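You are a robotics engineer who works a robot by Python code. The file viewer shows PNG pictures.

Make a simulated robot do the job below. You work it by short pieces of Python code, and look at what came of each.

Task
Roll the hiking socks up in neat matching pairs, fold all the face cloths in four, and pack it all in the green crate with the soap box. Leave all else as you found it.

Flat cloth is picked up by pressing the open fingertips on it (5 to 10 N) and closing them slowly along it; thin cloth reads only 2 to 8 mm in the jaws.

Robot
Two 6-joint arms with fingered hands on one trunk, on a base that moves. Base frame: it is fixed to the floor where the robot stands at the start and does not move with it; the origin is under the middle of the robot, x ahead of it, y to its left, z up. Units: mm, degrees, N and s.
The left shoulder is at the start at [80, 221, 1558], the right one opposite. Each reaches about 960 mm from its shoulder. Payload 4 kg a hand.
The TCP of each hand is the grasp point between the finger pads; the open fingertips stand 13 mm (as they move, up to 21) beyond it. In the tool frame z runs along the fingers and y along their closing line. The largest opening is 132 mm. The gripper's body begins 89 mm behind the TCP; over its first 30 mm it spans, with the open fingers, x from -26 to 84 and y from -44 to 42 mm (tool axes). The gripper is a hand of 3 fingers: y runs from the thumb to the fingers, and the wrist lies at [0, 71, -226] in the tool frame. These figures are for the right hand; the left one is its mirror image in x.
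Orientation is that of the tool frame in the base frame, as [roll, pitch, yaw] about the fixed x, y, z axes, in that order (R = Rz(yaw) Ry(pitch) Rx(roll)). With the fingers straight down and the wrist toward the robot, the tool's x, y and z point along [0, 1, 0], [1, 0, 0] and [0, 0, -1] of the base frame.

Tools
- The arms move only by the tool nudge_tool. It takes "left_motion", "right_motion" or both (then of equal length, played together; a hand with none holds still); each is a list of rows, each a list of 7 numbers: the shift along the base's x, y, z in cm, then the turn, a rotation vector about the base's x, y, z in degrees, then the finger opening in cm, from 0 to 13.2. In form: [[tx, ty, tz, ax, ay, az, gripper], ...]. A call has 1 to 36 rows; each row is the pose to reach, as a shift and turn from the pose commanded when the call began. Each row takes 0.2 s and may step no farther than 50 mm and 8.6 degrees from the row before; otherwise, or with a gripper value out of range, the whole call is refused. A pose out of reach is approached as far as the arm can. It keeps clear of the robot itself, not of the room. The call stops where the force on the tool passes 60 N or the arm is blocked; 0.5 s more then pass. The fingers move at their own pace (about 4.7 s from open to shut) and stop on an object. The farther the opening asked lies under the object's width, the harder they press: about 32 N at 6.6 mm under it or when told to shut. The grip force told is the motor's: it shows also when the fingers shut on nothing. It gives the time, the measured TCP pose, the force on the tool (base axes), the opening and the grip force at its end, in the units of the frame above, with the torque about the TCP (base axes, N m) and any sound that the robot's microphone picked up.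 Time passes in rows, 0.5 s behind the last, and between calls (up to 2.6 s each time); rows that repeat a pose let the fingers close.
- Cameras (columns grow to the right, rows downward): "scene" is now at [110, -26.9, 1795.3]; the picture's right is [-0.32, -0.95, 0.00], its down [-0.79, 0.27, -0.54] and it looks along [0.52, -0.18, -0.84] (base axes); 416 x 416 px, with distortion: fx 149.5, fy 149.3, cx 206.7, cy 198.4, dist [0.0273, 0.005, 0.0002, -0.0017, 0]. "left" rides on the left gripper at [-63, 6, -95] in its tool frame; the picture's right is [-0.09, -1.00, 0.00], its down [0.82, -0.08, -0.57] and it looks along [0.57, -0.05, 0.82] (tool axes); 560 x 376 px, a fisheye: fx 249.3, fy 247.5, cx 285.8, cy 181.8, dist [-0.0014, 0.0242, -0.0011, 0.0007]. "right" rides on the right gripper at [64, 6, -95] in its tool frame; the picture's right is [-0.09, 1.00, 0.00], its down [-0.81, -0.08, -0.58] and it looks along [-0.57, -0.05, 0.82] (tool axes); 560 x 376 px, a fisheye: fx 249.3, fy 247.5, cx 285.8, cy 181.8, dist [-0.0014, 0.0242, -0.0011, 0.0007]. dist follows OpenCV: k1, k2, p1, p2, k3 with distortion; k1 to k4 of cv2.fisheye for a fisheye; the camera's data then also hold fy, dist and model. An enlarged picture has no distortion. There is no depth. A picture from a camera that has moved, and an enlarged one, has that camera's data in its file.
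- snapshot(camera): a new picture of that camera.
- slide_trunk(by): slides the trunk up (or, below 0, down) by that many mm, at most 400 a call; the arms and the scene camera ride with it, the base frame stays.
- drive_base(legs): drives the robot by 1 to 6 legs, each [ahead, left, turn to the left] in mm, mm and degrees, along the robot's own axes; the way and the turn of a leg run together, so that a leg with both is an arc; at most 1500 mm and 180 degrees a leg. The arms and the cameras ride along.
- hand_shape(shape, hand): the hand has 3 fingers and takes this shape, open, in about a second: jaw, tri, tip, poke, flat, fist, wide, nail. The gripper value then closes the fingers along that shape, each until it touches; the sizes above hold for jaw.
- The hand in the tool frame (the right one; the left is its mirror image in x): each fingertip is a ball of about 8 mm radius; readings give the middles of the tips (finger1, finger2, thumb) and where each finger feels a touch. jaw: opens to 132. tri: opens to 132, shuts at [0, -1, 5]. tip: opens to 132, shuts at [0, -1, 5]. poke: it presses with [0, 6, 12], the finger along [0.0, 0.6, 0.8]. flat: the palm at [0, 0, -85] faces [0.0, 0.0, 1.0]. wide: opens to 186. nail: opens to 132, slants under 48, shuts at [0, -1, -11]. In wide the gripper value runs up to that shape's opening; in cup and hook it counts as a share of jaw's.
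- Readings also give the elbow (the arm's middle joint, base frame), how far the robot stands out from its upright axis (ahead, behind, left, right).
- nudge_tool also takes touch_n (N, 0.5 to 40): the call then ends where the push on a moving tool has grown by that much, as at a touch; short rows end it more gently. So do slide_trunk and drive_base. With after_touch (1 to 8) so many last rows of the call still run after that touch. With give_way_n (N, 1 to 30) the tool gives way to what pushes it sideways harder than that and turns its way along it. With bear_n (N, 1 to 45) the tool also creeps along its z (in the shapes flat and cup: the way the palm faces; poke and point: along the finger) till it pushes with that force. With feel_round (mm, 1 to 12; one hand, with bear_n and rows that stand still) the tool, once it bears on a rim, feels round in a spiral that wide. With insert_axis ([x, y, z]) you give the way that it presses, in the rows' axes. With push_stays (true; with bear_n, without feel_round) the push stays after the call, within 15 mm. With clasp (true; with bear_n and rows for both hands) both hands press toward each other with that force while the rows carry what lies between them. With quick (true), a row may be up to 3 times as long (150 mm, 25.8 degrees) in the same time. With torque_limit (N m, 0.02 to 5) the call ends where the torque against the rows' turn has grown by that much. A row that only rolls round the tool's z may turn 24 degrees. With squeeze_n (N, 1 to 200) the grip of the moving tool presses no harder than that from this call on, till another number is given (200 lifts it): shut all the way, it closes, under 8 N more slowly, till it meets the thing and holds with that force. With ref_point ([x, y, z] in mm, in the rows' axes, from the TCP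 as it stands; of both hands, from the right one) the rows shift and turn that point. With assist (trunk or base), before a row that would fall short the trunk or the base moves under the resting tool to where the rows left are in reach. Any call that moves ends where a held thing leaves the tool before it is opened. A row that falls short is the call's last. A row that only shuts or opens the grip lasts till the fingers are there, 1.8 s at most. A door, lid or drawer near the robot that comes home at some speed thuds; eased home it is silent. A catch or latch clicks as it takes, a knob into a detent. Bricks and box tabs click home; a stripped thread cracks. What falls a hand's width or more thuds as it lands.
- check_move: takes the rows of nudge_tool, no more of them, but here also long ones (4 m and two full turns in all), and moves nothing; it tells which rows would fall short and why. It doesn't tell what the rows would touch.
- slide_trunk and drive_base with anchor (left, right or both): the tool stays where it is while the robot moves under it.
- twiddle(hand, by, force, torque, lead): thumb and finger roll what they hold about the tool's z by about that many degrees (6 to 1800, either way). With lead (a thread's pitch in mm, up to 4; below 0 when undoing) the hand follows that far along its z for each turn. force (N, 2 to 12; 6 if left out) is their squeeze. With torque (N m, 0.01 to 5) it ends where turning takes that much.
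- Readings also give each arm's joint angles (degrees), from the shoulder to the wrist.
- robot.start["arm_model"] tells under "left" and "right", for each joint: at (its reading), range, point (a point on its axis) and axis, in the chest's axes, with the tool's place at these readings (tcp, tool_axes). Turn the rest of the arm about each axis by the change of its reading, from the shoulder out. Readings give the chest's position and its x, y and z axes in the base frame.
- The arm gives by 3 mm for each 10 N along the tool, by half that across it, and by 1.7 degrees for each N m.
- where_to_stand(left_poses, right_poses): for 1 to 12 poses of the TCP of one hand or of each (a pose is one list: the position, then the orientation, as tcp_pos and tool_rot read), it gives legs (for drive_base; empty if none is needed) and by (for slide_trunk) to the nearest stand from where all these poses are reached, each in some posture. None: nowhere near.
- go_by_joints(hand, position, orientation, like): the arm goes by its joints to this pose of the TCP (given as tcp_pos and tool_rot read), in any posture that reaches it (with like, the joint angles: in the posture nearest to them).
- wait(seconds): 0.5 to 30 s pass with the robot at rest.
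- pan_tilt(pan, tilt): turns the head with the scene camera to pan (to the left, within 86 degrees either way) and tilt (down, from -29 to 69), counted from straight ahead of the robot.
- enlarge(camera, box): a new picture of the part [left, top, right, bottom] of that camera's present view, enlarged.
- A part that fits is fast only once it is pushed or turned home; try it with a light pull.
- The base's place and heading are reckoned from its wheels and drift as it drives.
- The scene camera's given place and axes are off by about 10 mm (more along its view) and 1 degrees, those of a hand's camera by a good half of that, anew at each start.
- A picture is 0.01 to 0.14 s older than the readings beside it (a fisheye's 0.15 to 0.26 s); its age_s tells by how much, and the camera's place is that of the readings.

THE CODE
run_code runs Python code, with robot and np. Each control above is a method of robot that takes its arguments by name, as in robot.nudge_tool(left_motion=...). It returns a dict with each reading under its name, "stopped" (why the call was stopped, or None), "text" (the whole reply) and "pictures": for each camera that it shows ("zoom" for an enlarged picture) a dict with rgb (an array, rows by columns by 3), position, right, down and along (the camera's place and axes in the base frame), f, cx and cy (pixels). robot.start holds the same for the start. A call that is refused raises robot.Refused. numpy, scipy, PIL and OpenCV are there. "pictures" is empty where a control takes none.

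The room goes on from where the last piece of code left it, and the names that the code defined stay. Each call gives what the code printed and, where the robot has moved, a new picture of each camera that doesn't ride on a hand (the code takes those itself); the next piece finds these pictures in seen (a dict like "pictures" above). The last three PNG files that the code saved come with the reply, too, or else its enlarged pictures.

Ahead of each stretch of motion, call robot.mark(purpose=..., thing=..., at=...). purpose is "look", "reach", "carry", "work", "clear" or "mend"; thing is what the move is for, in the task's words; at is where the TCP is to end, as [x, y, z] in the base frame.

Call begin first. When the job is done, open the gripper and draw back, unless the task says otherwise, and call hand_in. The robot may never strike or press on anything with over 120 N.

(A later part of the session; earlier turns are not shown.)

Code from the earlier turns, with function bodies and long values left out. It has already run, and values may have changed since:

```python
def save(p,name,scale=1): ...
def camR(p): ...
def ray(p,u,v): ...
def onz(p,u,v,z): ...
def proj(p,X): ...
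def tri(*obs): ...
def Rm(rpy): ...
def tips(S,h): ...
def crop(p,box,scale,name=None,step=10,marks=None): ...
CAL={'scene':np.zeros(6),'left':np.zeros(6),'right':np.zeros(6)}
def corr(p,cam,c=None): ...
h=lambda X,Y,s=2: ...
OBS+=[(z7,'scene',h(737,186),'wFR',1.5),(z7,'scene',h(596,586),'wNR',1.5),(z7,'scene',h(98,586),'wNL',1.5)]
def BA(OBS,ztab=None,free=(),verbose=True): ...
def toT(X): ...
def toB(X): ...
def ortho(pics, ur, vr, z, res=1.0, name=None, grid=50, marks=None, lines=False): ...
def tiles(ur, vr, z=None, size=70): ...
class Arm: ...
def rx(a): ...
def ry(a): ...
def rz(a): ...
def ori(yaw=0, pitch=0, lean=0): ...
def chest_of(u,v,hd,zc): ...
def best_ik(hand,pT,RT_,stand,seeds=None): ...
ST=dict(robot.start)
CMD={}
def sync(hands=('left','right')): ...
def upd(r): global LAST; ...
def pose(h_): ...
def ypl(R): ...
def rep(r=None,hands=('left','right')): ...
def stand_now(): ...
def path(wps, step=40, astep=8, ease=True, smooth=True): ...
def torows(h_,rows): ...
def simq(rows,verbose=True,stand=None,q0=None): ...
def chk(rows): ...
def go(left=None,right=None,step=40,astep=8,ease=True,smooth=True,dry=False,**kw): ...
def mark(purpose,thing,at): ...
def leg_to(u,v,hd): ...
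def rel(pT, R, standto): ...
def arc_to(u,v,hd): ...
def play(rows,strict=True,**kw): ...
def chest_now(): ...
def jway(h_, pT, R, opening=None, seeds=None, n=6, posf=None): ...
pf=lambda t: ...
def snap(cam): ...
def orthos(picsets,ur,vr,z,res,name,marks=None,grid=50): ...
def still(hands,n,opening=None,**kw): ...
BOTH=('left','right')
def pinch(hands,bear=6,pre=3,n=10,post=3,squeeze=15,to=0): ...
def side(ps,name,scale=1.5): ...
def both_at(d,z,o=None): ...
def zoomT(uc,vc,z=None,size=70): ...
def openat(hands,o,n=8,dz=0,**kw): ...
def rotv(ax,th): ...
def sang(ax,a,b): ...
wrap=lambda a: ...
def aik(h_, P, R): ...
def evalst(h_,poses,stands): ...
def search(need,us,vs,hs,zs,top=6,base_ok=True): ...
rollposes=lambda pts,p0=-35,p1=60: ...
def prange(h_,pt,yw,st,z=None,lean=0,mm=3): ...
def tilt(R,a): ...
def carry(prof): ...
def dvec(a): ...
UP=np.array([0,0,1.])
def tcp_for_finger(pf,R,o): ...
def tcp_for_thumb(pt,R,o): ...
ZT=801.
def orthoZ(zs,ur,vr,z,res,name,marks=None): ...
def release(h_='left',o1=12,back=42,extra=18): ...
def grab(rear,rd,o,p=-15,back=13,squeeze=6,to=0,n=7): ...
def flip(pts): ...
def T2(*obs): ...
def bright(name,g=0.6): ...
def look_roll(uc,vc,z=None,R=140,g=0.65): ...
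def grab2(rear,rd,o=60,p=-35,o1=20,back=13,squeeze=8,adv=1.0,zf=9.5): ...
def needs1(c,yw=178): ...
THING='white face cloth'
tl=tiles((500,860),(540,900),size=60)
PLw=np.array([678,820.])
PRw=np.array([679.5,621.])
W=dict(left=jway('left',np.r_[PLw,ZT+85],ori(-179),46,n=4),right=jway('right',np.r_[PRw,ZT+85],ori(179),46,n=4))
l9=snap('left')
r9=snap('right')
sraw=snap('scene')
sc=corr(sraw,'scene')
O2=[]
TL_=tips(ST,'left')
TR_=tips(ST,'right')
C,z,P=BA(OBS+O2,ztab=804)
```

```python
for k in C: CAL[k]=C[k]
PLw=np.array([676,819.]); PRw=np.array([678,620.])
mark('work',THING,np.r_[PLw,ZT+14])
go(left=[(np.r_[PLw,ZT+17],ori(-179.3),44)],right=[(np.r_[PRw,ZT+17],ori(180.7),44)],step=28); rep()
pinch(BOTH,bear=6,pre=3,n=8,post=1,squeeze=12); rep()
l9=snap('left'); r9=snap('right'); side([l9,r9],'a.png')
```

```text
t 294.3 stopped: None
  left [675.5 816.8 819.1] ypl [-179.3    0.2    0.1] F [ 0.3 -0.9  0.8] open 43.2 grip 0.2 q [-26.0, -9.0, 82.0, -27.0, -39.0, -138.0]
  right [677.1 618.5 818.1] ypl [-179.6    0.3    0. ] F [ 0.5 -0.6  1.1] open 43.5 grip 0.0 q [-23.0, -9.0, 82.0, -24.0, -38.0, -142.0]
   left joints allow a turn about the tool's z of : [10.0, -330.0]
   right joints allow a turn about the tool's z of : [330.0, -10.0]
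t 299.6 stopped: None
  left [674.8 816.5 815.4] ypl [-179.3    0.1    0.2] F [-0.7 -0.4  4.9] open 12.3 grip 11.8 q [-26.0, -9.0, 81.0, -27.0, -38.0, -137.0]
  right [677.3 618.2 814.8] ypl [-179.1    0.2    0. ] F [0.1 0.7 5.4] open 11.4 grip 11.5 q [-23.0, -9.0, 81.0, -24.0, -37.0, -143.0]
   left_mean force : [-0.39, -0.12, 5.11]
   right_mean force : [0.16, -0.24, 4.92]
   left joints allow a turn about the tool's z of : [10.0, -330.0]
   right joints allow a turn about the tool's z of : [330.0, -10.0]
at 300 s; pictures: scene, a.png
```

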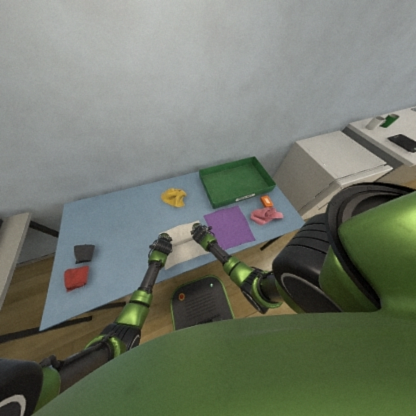

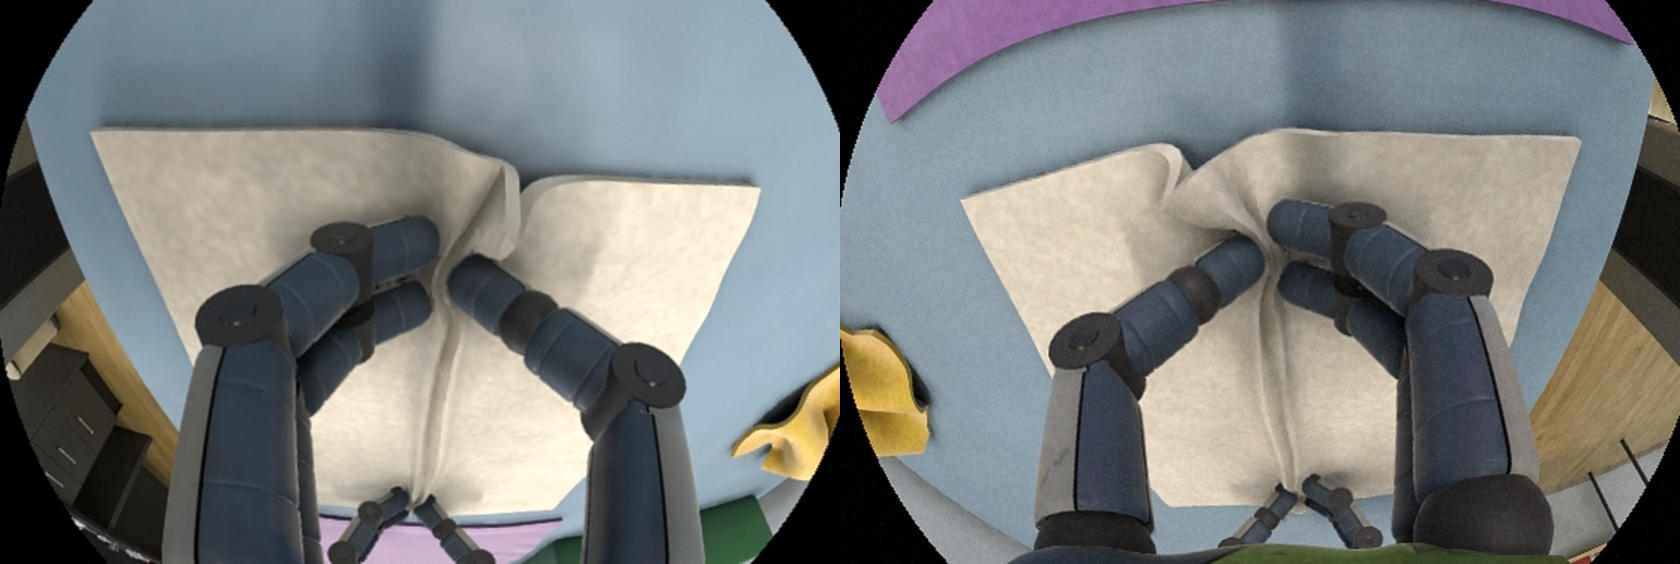

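```python
def two(prof,PLx,PRx,yl=-179.3,yr=180.7,o=0):
    return dict(left=[(np.r_[PLx+[du,0],ZT+z_],ori(yl,pp),o) for du,z_,pp in prof],right=[(np.r_[PRx+[du,0],ZT+z_],ori(yr,pp),o) for du,z_,pp in prof])
CMD['left'][2]=0; CMD['right'][2]=0
go(**two([(4,45,0),(30,115,-3),(55,152,-6)],PLw,PRw),step=22); rep()
l9=snap('left'); r9=snap('right'); side([l9,r9],'a.png')
zz=zoomT(730,720,z=ZT+70,size=80); save(zz,'b.png',2)
```

```text
t 301.8 stopped: None
  left [731.3 819.5 950.7] ypl [-179.4   -6.    -0.1] F [ 0.1 -1.7 -0.1] open 11.7 grip 12.0 q [-23.0, -9.0, 103.0, -22.0, -52.0, -150.0]
  right [732.6 620.  950.3] ypl [-179.3   -5.8   -0.2] F [ 0.1  1.6 -0.7] open 9.3 grip 12.0 q [-21.0, -9.0, 103.0, -19.0, -51.0, -154.0]
   left joints allow a turn about the tool's z of : [10.0, -100.0]
   right joints allow a turn about the tool's z of : [110.0, -10.0]
at 305 s; pictures: scene, a.png, b.png
```

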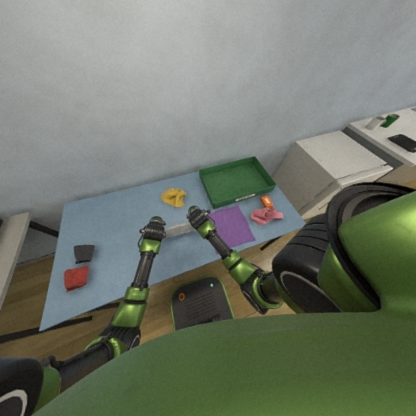

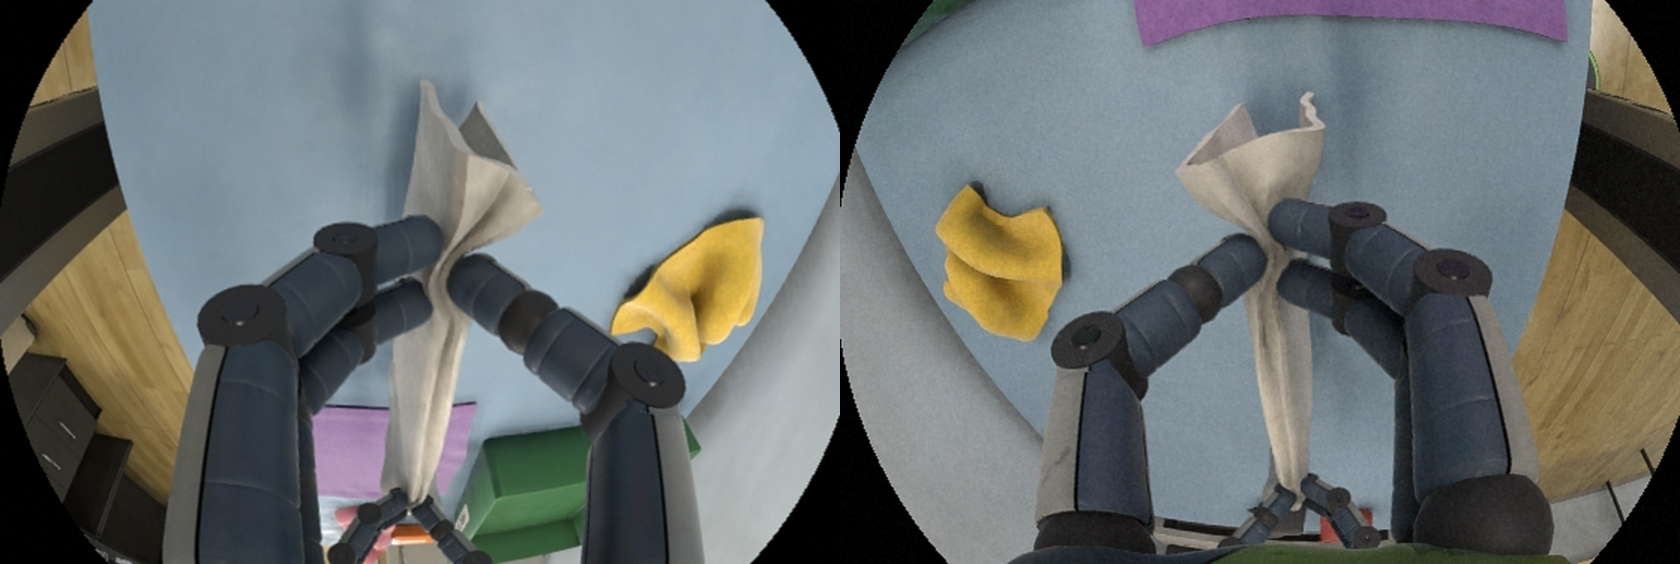

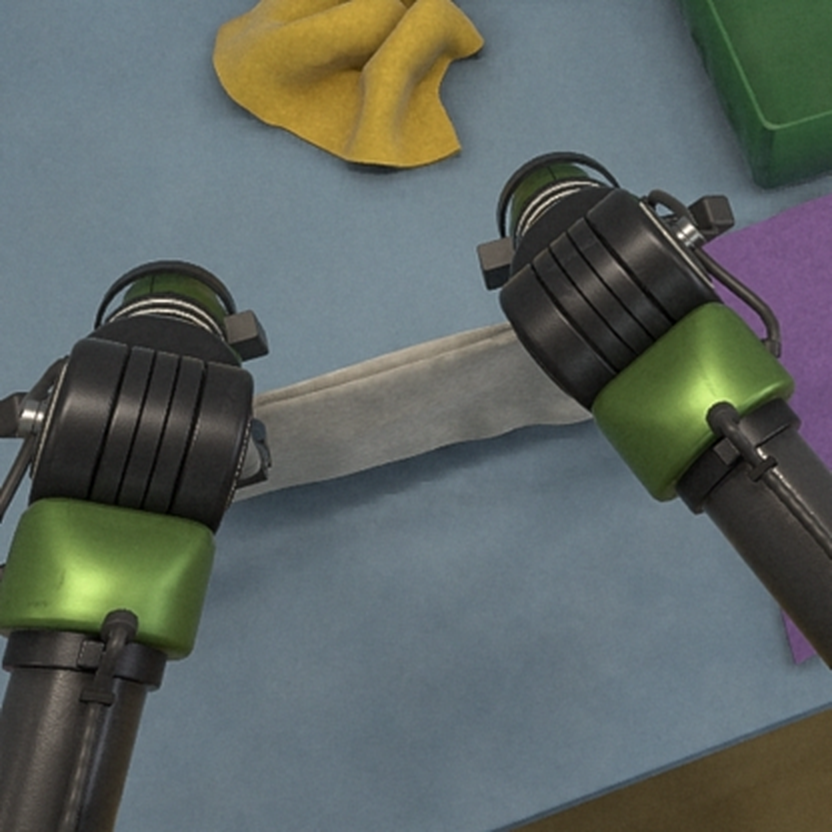

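```python
PLw2=PLw+[0,-1.]; PRw2=PRw+[0,1.]
go(**two([(36,130,-10),(0,102,-18),(-45,68,-28),(-85,42,-36),(-112,26,-42)],PLw2,PRw2),step=20); rep()
l9=snap('left'); r9=snap('right'); side([l9,r9],'a.png')
zz=zoomT(640,720,size=80); save(zz,'b.png',2)
```

```text
t 308.2 stopped: None
  left [564.8 818.8 824.7] ypl [-179.1  -42.1   -0.1] F [ 0.9 -1.5 -0.4] open 11.1 grip 11.9 q [-80.0, -22.0, 71.0, -90.0, -78.0, -50.0]
  right [565.3 620.7 824.9] ypl [-179.8  -42.1   -0.5] F [ 0.4  2.7 -1.1] open 9.0 grip 11.5 q [-79.0, -23.0, 72.0, -92.0, -76.0, -49.0]
   left joints allow a turn about the tool's z of : [70.0, -260.0]
   right joints allow a turn about the tool's z of : [270.0, -60.0]
at 308 s; pictures: scene, a.png, b.png
```

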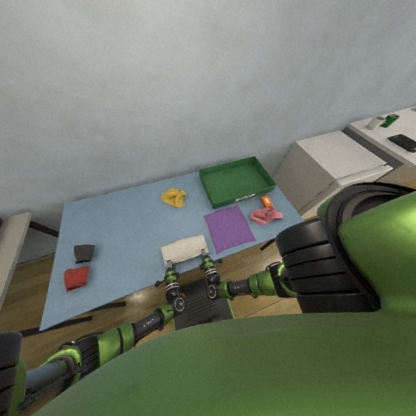

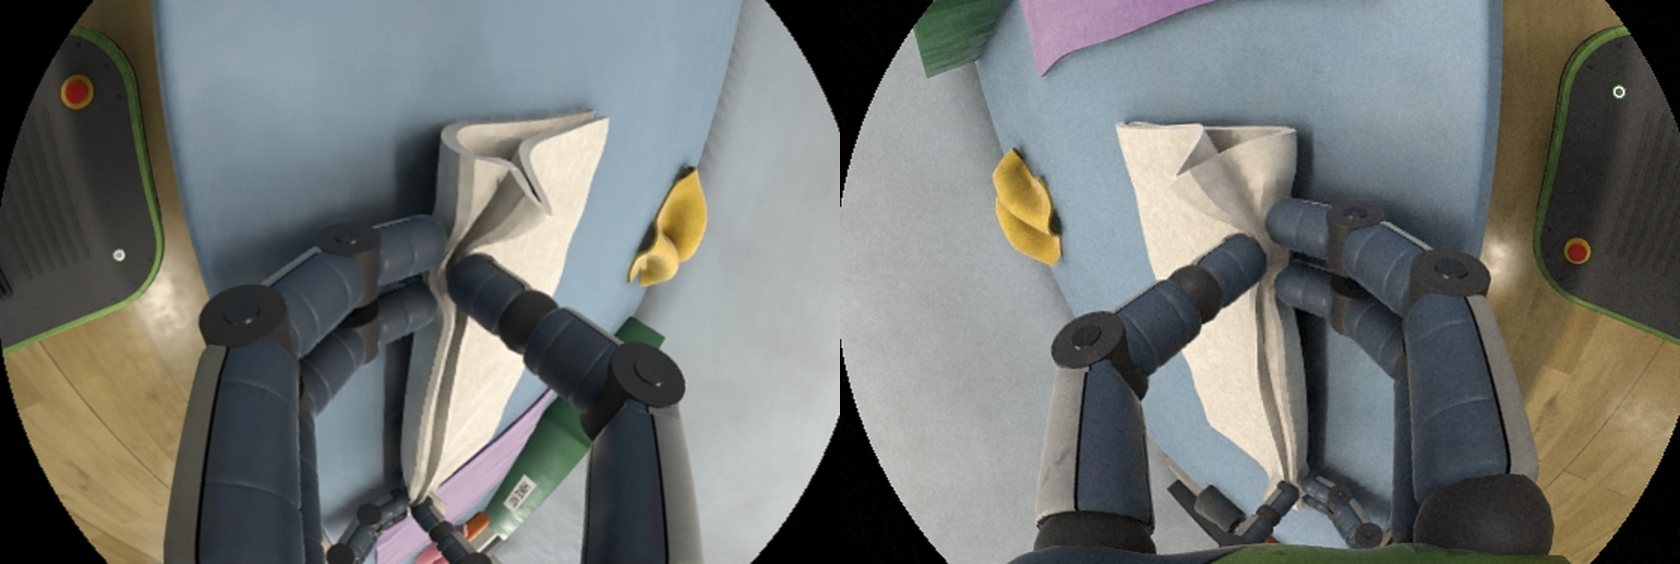

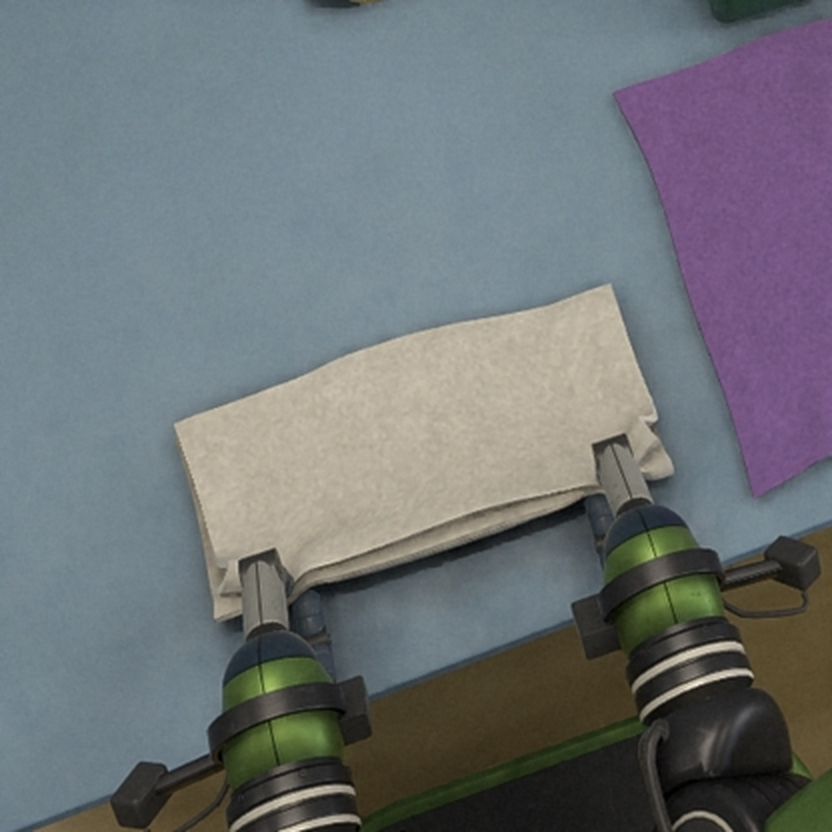

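```python
def release2(hands,o1=16,back=40,extra=14,up=0):
    rows={}
    for h_ in hands:
        R1=CMD[h_][1]; pB=CMD[h_][0].copy(); yv=R1[:,1]; zv=R1[:,2]; o0=ST[h_+'_opening']
        sh=yv*np.sign(yv[2])*o1/2*abs(yv[2])
        hz=-zv.copy(); hz[2]=0; hz/=max(np.linalg.norm(hz),1e-6)
        rows[h_]=[(pB+sh*.5,R1,o0+o1*.6),(pB+sh,R1,o0+o1),(pB+sh+hz*back*.15+UP,R1,o0+o1+3),(pB+sh+hz*back*.45+UP*5,R1,o0+o1+extra*.5),(pB+sh+hz*back*.8+UP*(14+up*.4),R1,o0+o1+extra*.8),(pB+sh+hz*back+UP*(28+up),R1,o0+o1+extra)]
    play(rows)
mark('clear',THING,[530,820,ZT+60])
release2(BOTH,back=36); rep()
l9=snap('left'); r9=snap('right'); side([l9,r9],'a.png')
zz=zoomT(620,720,size=66); orthoZ([zz],(490,760),(540,900),ZT+8,0.4,'b.png')
```

```text
t 310.0 stopped: None
  left [532.7 819.1 856.5] ypl [-179.1  -42.1   -0.1] F [ 0.1 -0.9 -1. ] open 40.5 grip 0.1 q [-94.0, -26.0, 80.0, -80.0, -90.0, -54.0]
  right [533.6 620.2 856.4] ypl [-179.9  -42.1   -0.5] F [ 0.4  1.8 -1.9] open 39.3 grip 0.1 q [-95.0, -27.0, 81.0, -81.0, -89.0, -53.0]
   left joints allow a turn about the tool's z of : [80.0, -260.0]
   right joints allow a turn about the tool's z of : [270.0, -80.0]
at 310 s; pictures: scene, a.png, b.png
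```

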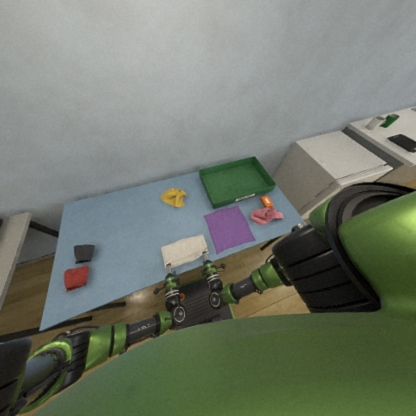

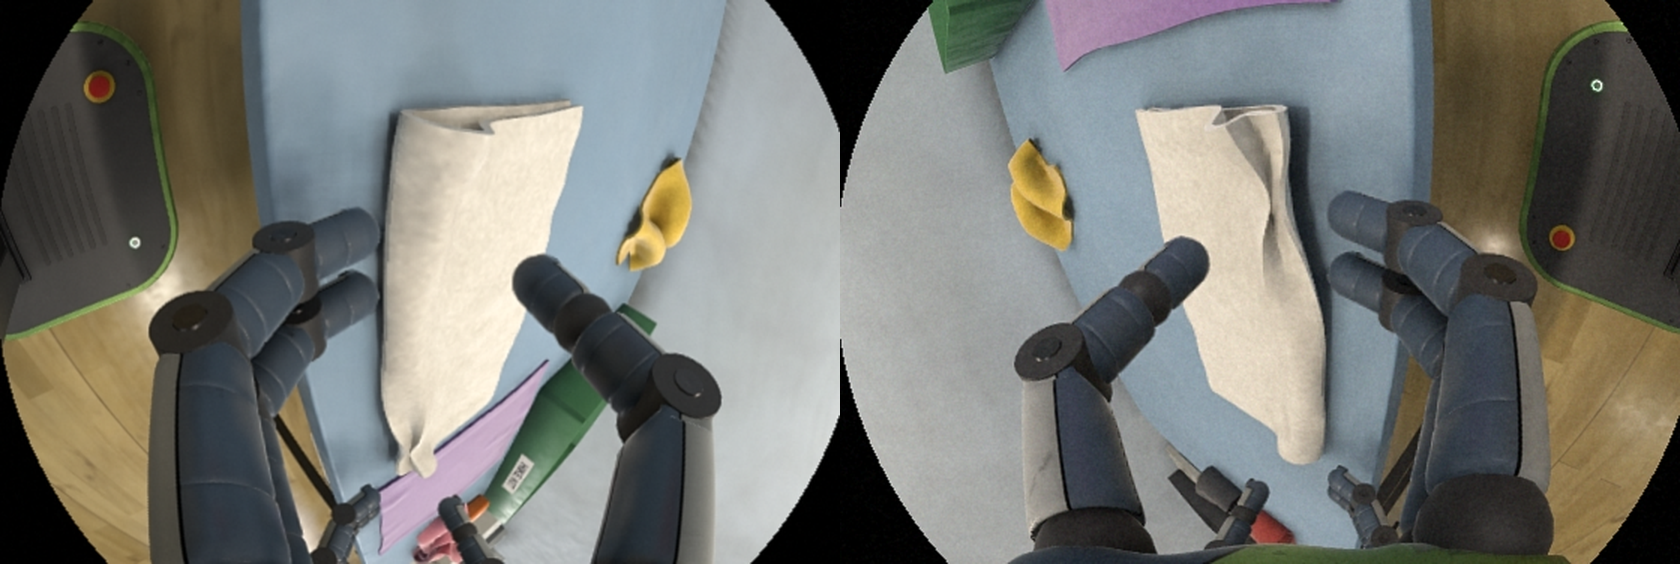

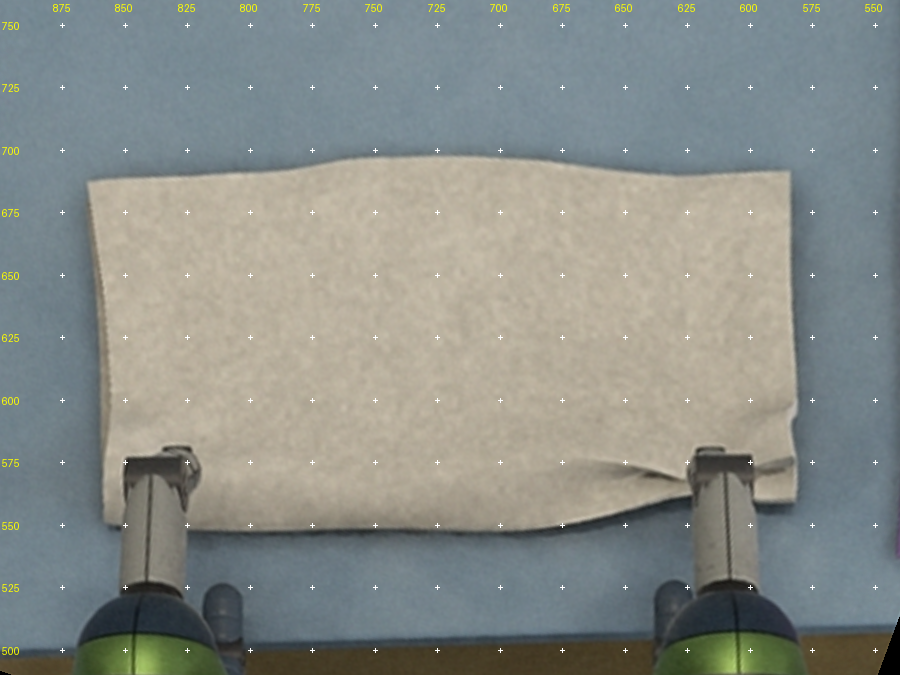

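```python
def needs_crate(uc,vt,yw=91):
    return [([uc,vt,ZT+175],ori(yw,12)),([uc,vt-10,ZT+135],ori(yw,15)),([uc,vt-90,ZT+60],ori(yw,28)),([uc,vt-135,ZT+30],ori(yw,35)),([uc,vt-175,ZT+70],ori(yw,35))]
for uc,vt in ((1105,425),(940,425),(1105,275),(940,275)):
    print(uc,vt); search({'right':needs_crate(uc,vt)},range(250,471,20),range(200,760,40),[0],range(1440,1581,40),top=3)
    print('  at 1560'); search({'right':needs_crate(uc,vt)},range(250,471,20),range(200,760,40),[0],[1560],top=2)
st=stand_now()
print(np.round(evalst('right',[([622,721,ZT+16],ori(90)),([622,721,ZT+80],ori(90,5)),([640,700,ZT+190],ori(91,15))],[st])[1][:,0]))
W=dict(left=[([560,880,ZT+90],ori(-175,-30),44),([640,1020,ZT+160],ori(-165,-5),44)],right=jway('right',[622,721,ZT+70],ori(90),56,n=2))
rows=go(**W,dry=True)
```

```text
1105 425
[ 470.  360.    0. 1480.] 10.1
[ 470.  400.    0. 1480.] 9.1
[ 470.  520.    0. 1480.] 8.7
  at 1560
[ 470.  440.    0. 1560.] -44.7
[ 470.  400.    0. 1560.] -45.7
940 425
[ 470.  680.    0. 1560.] 17.1
[ 450.  680.    0. 1560.] 16.4
[ 430.  640.    0. 1560.] 15.6
  at 1560
[ 470.  680.    0. 1560.] 17.1
[ 450.  680.    0. 1560.] 16.4
1105 275
[ 470.  240.    0. 1480.] 9.5
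[ 450.  200.    0. 1440.] 9.4
[ 470.  200.    0. 1480.] 9.2
  at 1560
[ 470.  280.    0. 1560.] -44.8
[ 470.  320.    0. 1560.] -45.4
940 275
[ 450.  520.    0. 1560.] 16.9
[ 470.  560.    0. 1560.] 16.7
[ 470.  520.    0. 1560.] 16.4
  at 1560
[ 450.  520.    0. 1560.] 16.9
[ 470.  560.    0. 1560.] 16.7
[15.  8. -1.]
left 14 margins [15, 17, 20, 25, 30, 31, 30, 28, 28, 28, 30, 9, -9, -22] end q [  13.  -24.  117.   -2.  -48. -172.] max dq 29
right 14 margins [17, 22, 26, 25, 23, 21, 18, 16, 14, 12, 10, 8, 7, 6] end q [ -45.    6.   75.  -28. -109.  -47.] max dq 5
left hand would fall short: row 14 (row 14: joint 6 at its end (1 is at the shoulder); short by 20.0 mm and 2.0 degrees; no clear posture reaches the last pose from here; it does with the base 71.0 mm ahead and 71.0 to the left; it does with the tool turned by [-15.0, 0.0, -1.0] degrees about the base axes; with assist the robot looks for a place from which the rows are in reach)
left fingertips at the last pose, as now bent (base frame): [[882.0, 804.0, 951.0], [880.0, 780.0, 951.0], [939.0, 790.0, 958.0]]
right fingertips at the last pose, as now bent (base frame): [[801.0, 539.0, 863.0], [824.0, 531.0, 864.0], [796.0, 481.0, 865.0]]
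at 310 s; pictures: scene
```

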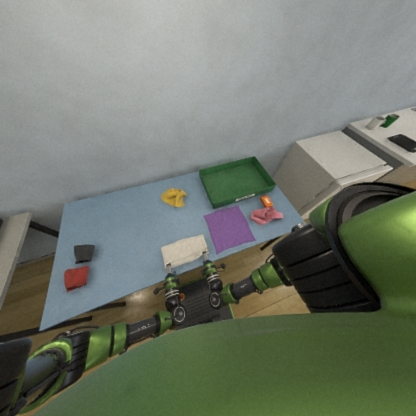

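```python
for uc,vt in ((1105,425),):
    search({'right':needs_crate(uc,vt)},range(450,521,10),range(200,760,40),[0],range(1440,1581,20),top=4)
print(np.round(evalst('right',[([622,721,ZT+16],ori(90)),([622,721,ZT+80],ori(90,10)),([650,700,ZT+150],ori(91,22)),([700,660,ZT+200],ori(91,28))],[st])[1][:,0]))
W=dict(left=[([560,880,ZT+100],ori(-170,-30),44),([620,1000,ZT+220],ori(-138,-5),44)],right=jway('right',[622,721,ZT+62],ori(90),56,n=2))
mark('reach',THING,[622,721,ZT+62])
go(**W); rep()
r9=snap('right'); side([r9],'a.png')
orthos([[corr(r9,'right')]],(490,760),(540,900),ZT+9,0.4,'c.png',marks=[pose('right')[0]],grid=25)
```

```text
[ 500.  320.    0. 1500.] 11.6
[ 520.  320.    0. 1520.] 11.5
[ 520.  400.    0. 1540.] 11.4
[ 520.  480.    0. 1540.] 11.3
[15. 11. 10.  8.]
t 314.1 stopped: None
  left [ 620.6 1001.5 1018.7] ypl [-138.1   -5.     0. ] F [ 0.7 -0.5 -0.3] open 42.3 grip 0.1 q [-1.0, -26.0, 128.0, -31.0, -69.0, -134.0]
  right [621.9 721.3 860.6] ypl [89.9 -0.3 -0.2] F [ 0.3 -0.2 -0.8] open 55.2 grip 0.1 q [-46.0, 6.0, 73.0, -28.0, -108.0, -46.0]
   left joints allow a turn about the tool's z of : [20.0, -60.0]
   right joints allow a turn about the tool's z of : [20.0, -120.0]
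at 314 s; pictures: scene, a.png, c.png
```

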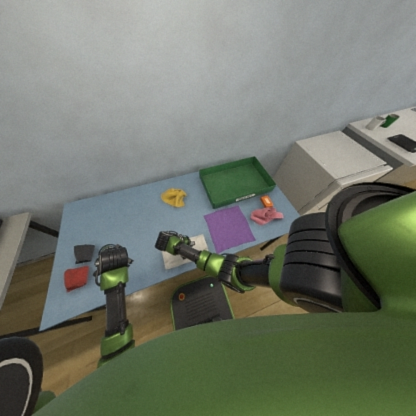

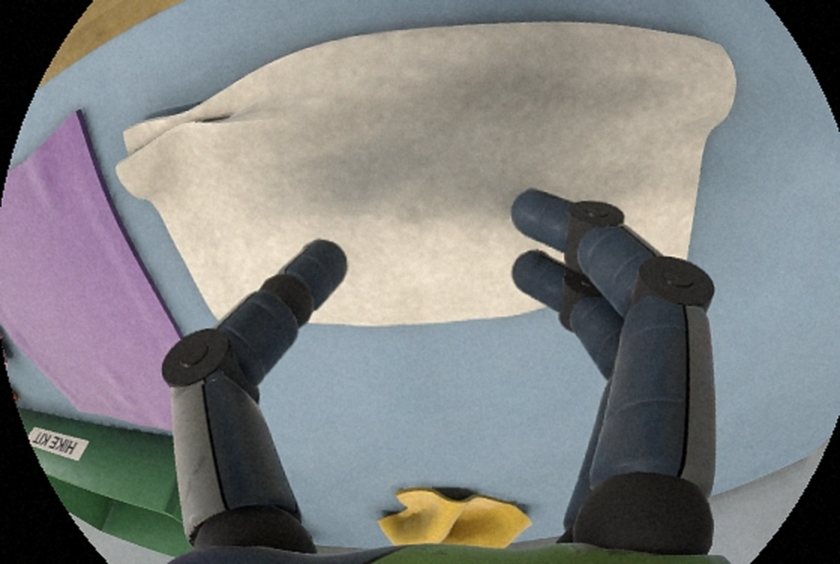

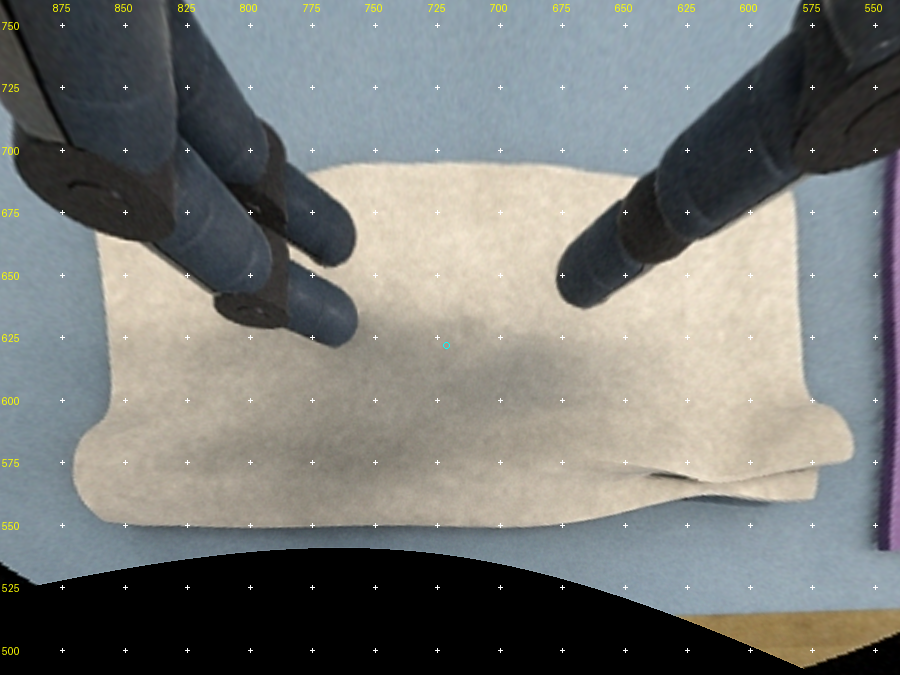

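```python
PC=np.array([613,719.5])
mark('work',THING,np.r_[PC,ZT+18])
go(right=[(np.r_[PC,ZT+23],ori(90.5),56)],step=22); rep(hands=['right'])
pinch(['right'],bear=7,pre=4,n=9,post=1,squeeze=15); rep(hands=['right'])
r9=snap('right'); CMD['right'][2]=0
go(right=[(np.r_[PC,ZT+50],ori(90.5,3),0),(np.r_[PC+[5,-3],ZT+105],ori(90.5,12),0)],step=20); rep(hands=['right'])
r10=snap('right'); side([r9,r10],'a.png'); l9=snap('left'); side([l9],'b.png')
```

```text
t 315.3 stopped: None
  right [613.1 720.4 822.2] ypl [90.4 -0.3 -0.2] F [ 0.4 -0.3  0.7] open 55.2 grip 0.1 q [-47.0, 7.0, 64.0, -27.0, -102.0, -42.0]
   right joints allow a turn about the tool's z of : [220.0, -120.0]
t 320.8 stopped: None
  right [613.  720.3 817.8] ypl [90.3 -0.3 -0.2] F [0.4 0.5 7.9] open 15.9 grip 14.9 q [-47.0, 8.0, 63.0, -27.0, -101.0, -41.0]
   left_mean force : [0.68, -0.8, -0.38]
   right_mean force : [0.4, 0.16, 5.94]
   right joints allow a turn about the tool's z of : [220.0, -120.0]
t 322.5 stopped: None
  right [617.8 715.6 903.3] ypl [90.3 11.9  0.2] F [ 0.4 -0.2 -0.8] open 12.9 grip 15.1 q [-40.0, -2.0, 91.0, -22.0, -107.0, -53.0]
   right joints allow a turn about the tool's z of : [20.0, -110.0]
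at 323 s; pictures: scene, a.png, b.png
```

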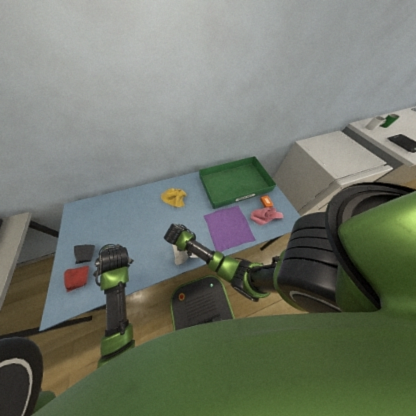

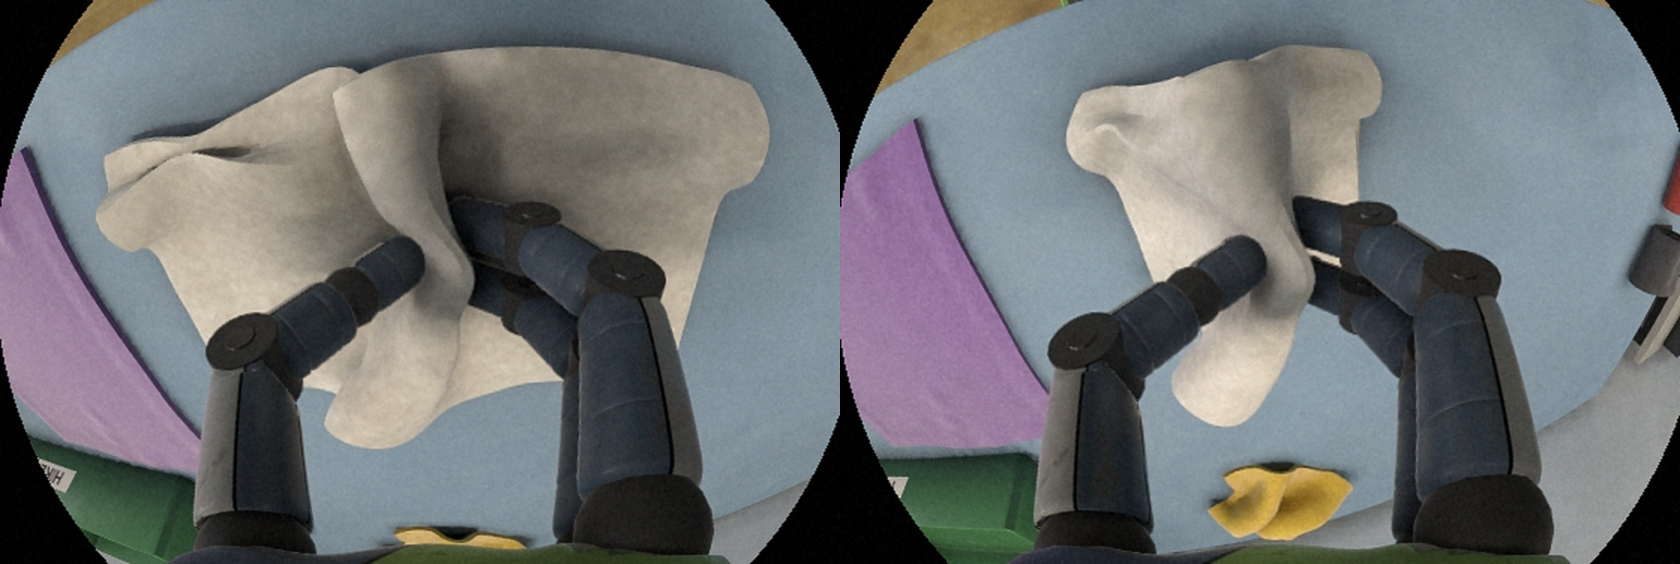

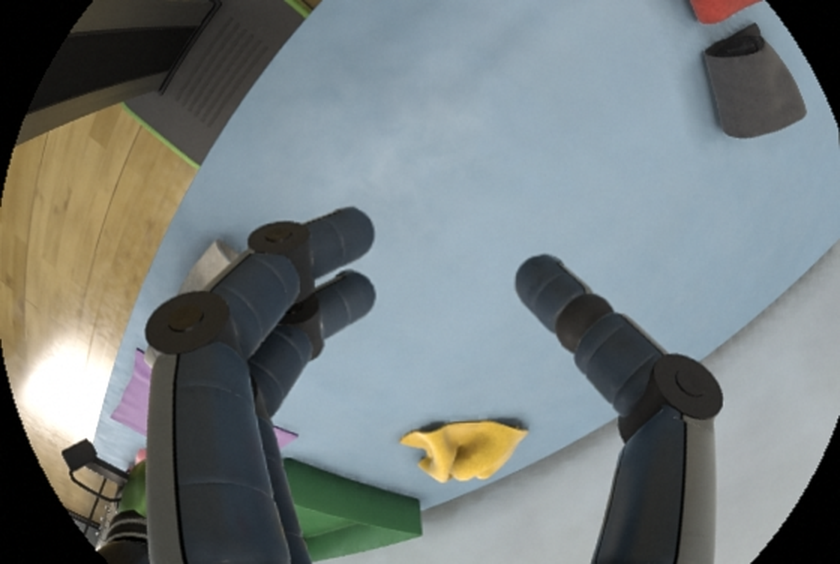

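```python
mark('carry',THING,[1105,420,ZT+235])
go(right=[([650,715,ZT+175],ori(90.5,22),0),([760,735,ZT+230],ori(91,24),0),([850,760,ZT+245],ori(91,20),0)],step=28); rep(hands=['right'])
r10=snap('right'); l9=snap('left'); side([l9,r10],'a.png')
zz=zoomT(850,760,z=ZT+170,size=70); save(zz,'b.png',2)
```

```text
t 326.3 stopped: None
  right [ 849.8  759.  1043.2] ypl [91.  20.2 -0.1] F [-0.  -0.5 -0.8] open 12.9 grip 15.1 q [-26.0, 30.0, 71.0, -19.0, -108.0, -70.0]
   right joints allow a turn about the tool's z of : [10.0, -100.0]
at 327 s; pictures: scene, a.png, b.png
```

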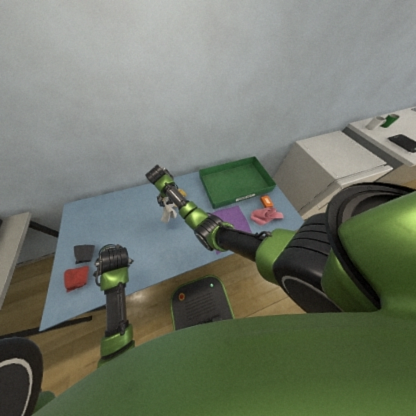

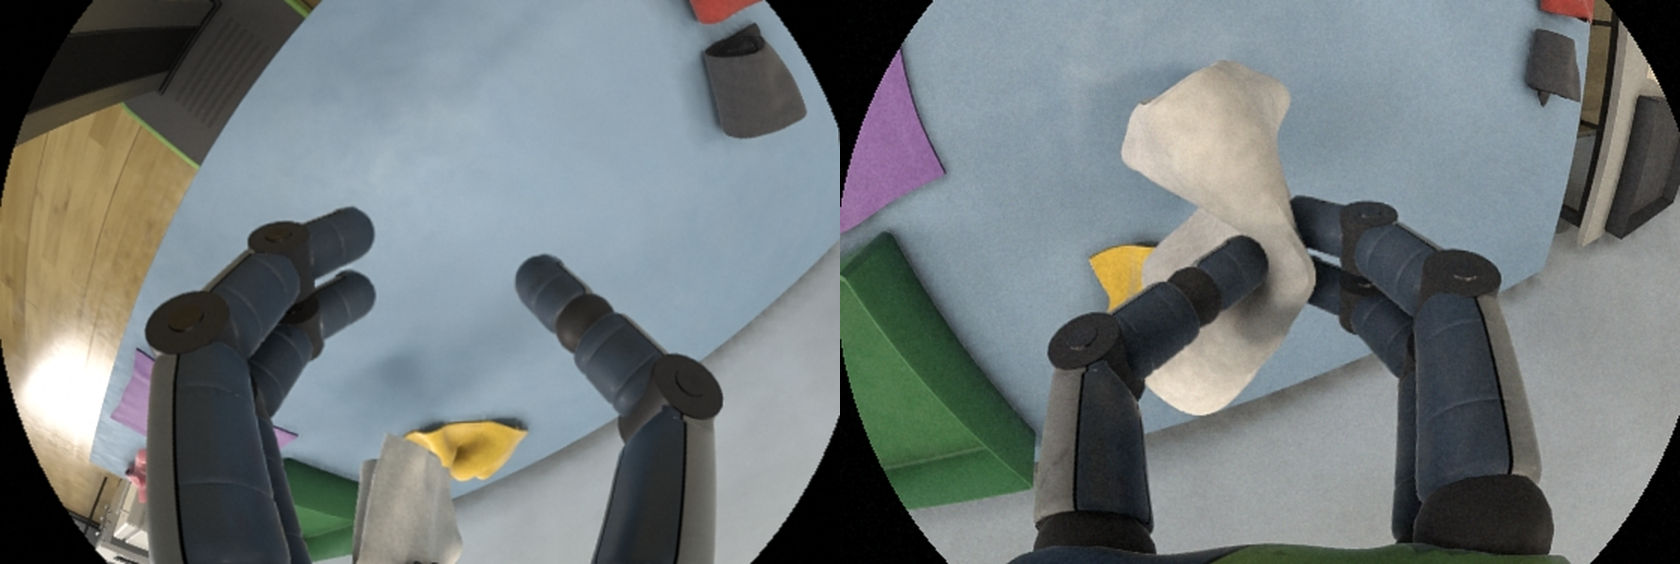

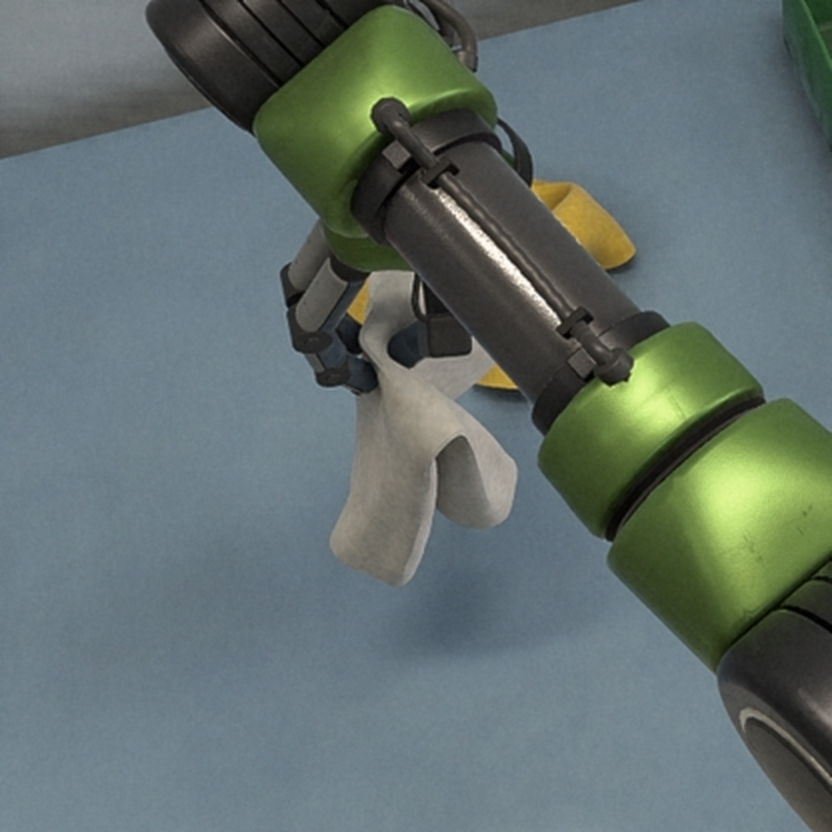

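```python
upd(robot.drive_base(legs=[arc_to(495,360,0)])); sync(); rep(); print(stand_now())
tl=tiles((820,1240),(-120,500),size=70)
ortho(tl,(800,1270),(-130,520),ZT+4,0.6,'a.png',grid=50,marks=[pose('right')[0]])
r10=snap('right'); l9=snap('left'); side([l9,r10],'b.png')
```

```text
t 330.7 stopped: None
  left [ 854.5  644.5 1018.3] ypl [-138.7   -5.     0. ] F [ 0.4  0.  -0.6] open 42.3 grip 0.1 q [-1.0, -26.0, 128.0, -31.0, -69.0, -134.0]
  right [1081.   400.1 1043.4] ypl [90.5 20.2 -0.1] F [ 0.1 -0.1 -0.4] open 12.9 grip 14.9 q [-26.0, 30.0, 71.0, -19.0, -108.0, -70.0]
(np.float64(491.8267464902879), np.float64(370.18686016224024), np.float64(-0.7272825103255727), 1559.5)
at 331 s; pictures: scene, a.png, b.png
```

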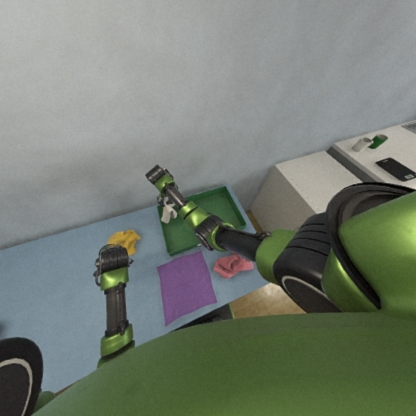

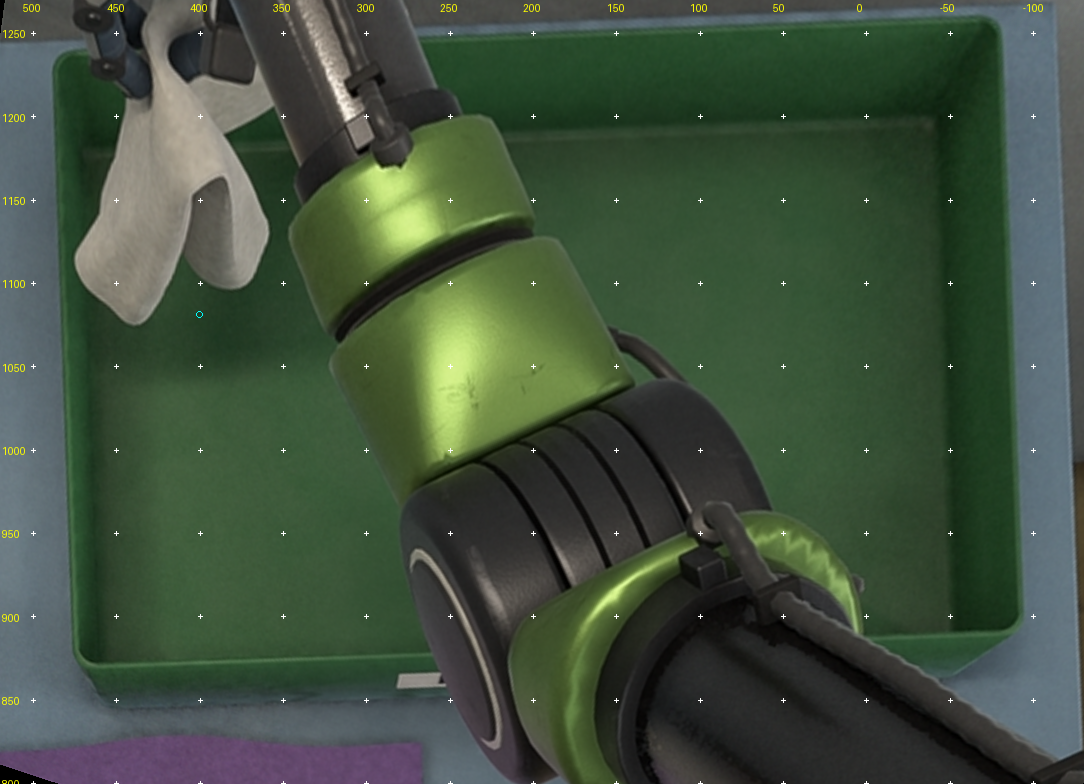

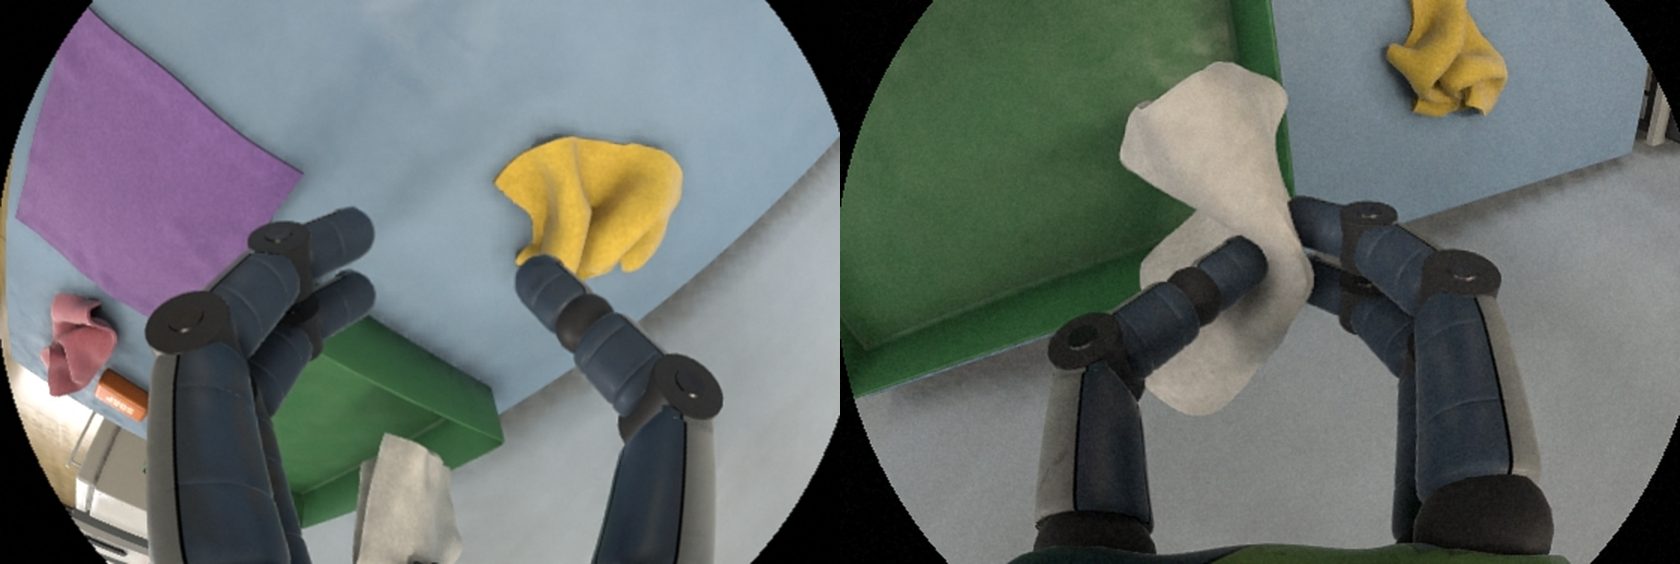

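```python
st=stand_now()
ps=[([1088,415,ZT+175],ori(92,42)),([1088,405,ZT+135],ori(92,45)),([1090,350,ZT+70],ori(92,45)),([1091,305,ZT+36],ori(92,45)),([1091,260,ZT+70],ori(92,45))]
for zc in (1560,1520,1500,1480,1460): print(zc,np.round(evalst('right',ps,[st[:3]+(zc,)])[1][:,0]))
```

```text
1560 [ 29.  22.  -3. -31.   3.]
1520 [21. 29. 18.  6. 21.]
1500 [18. 26. 25. 15. 27.]
1480 [15. 22. 30. 22. 31.]
1460 [12. 19. 29. 28. 27.]
at 331 s; pictures: none, as the robot has not moved
```

```python
go(right=[([1088,392,ZT+243],ori(92,42),0)],step=20)
upd(robot.slide_trunk(by=-80)); sync(); CMD['right'][2]=0; rep()
r10=snap('right'); l9=snap('left'); side([l9,r10],'b.png')
zz=zoomT(1088,390,z=ZT+80,size=60); save(zz,'a.png',2)
```

```text
t 334.3 stopped: None
  left [854.6 644.1 938.5] ypl [-138.7   -5.     0. ] F [ 0.6 -0.6 -0.5] open 42.3 grip 0.0 q [-1.0, -26.0, 128.0, -31.0, -69.0, -134.0]
  right [1088.4  391.3  964.2] ypl [91.8 41.9 -0.1] F [ 0.3 -0.6 -0.3] open 12.9 grip 14.9 q [-16.0, 26.0, 74.0, 2.0, -99.0, -76.0]
at 335 s; pictures: scene, b.png, a.png
```

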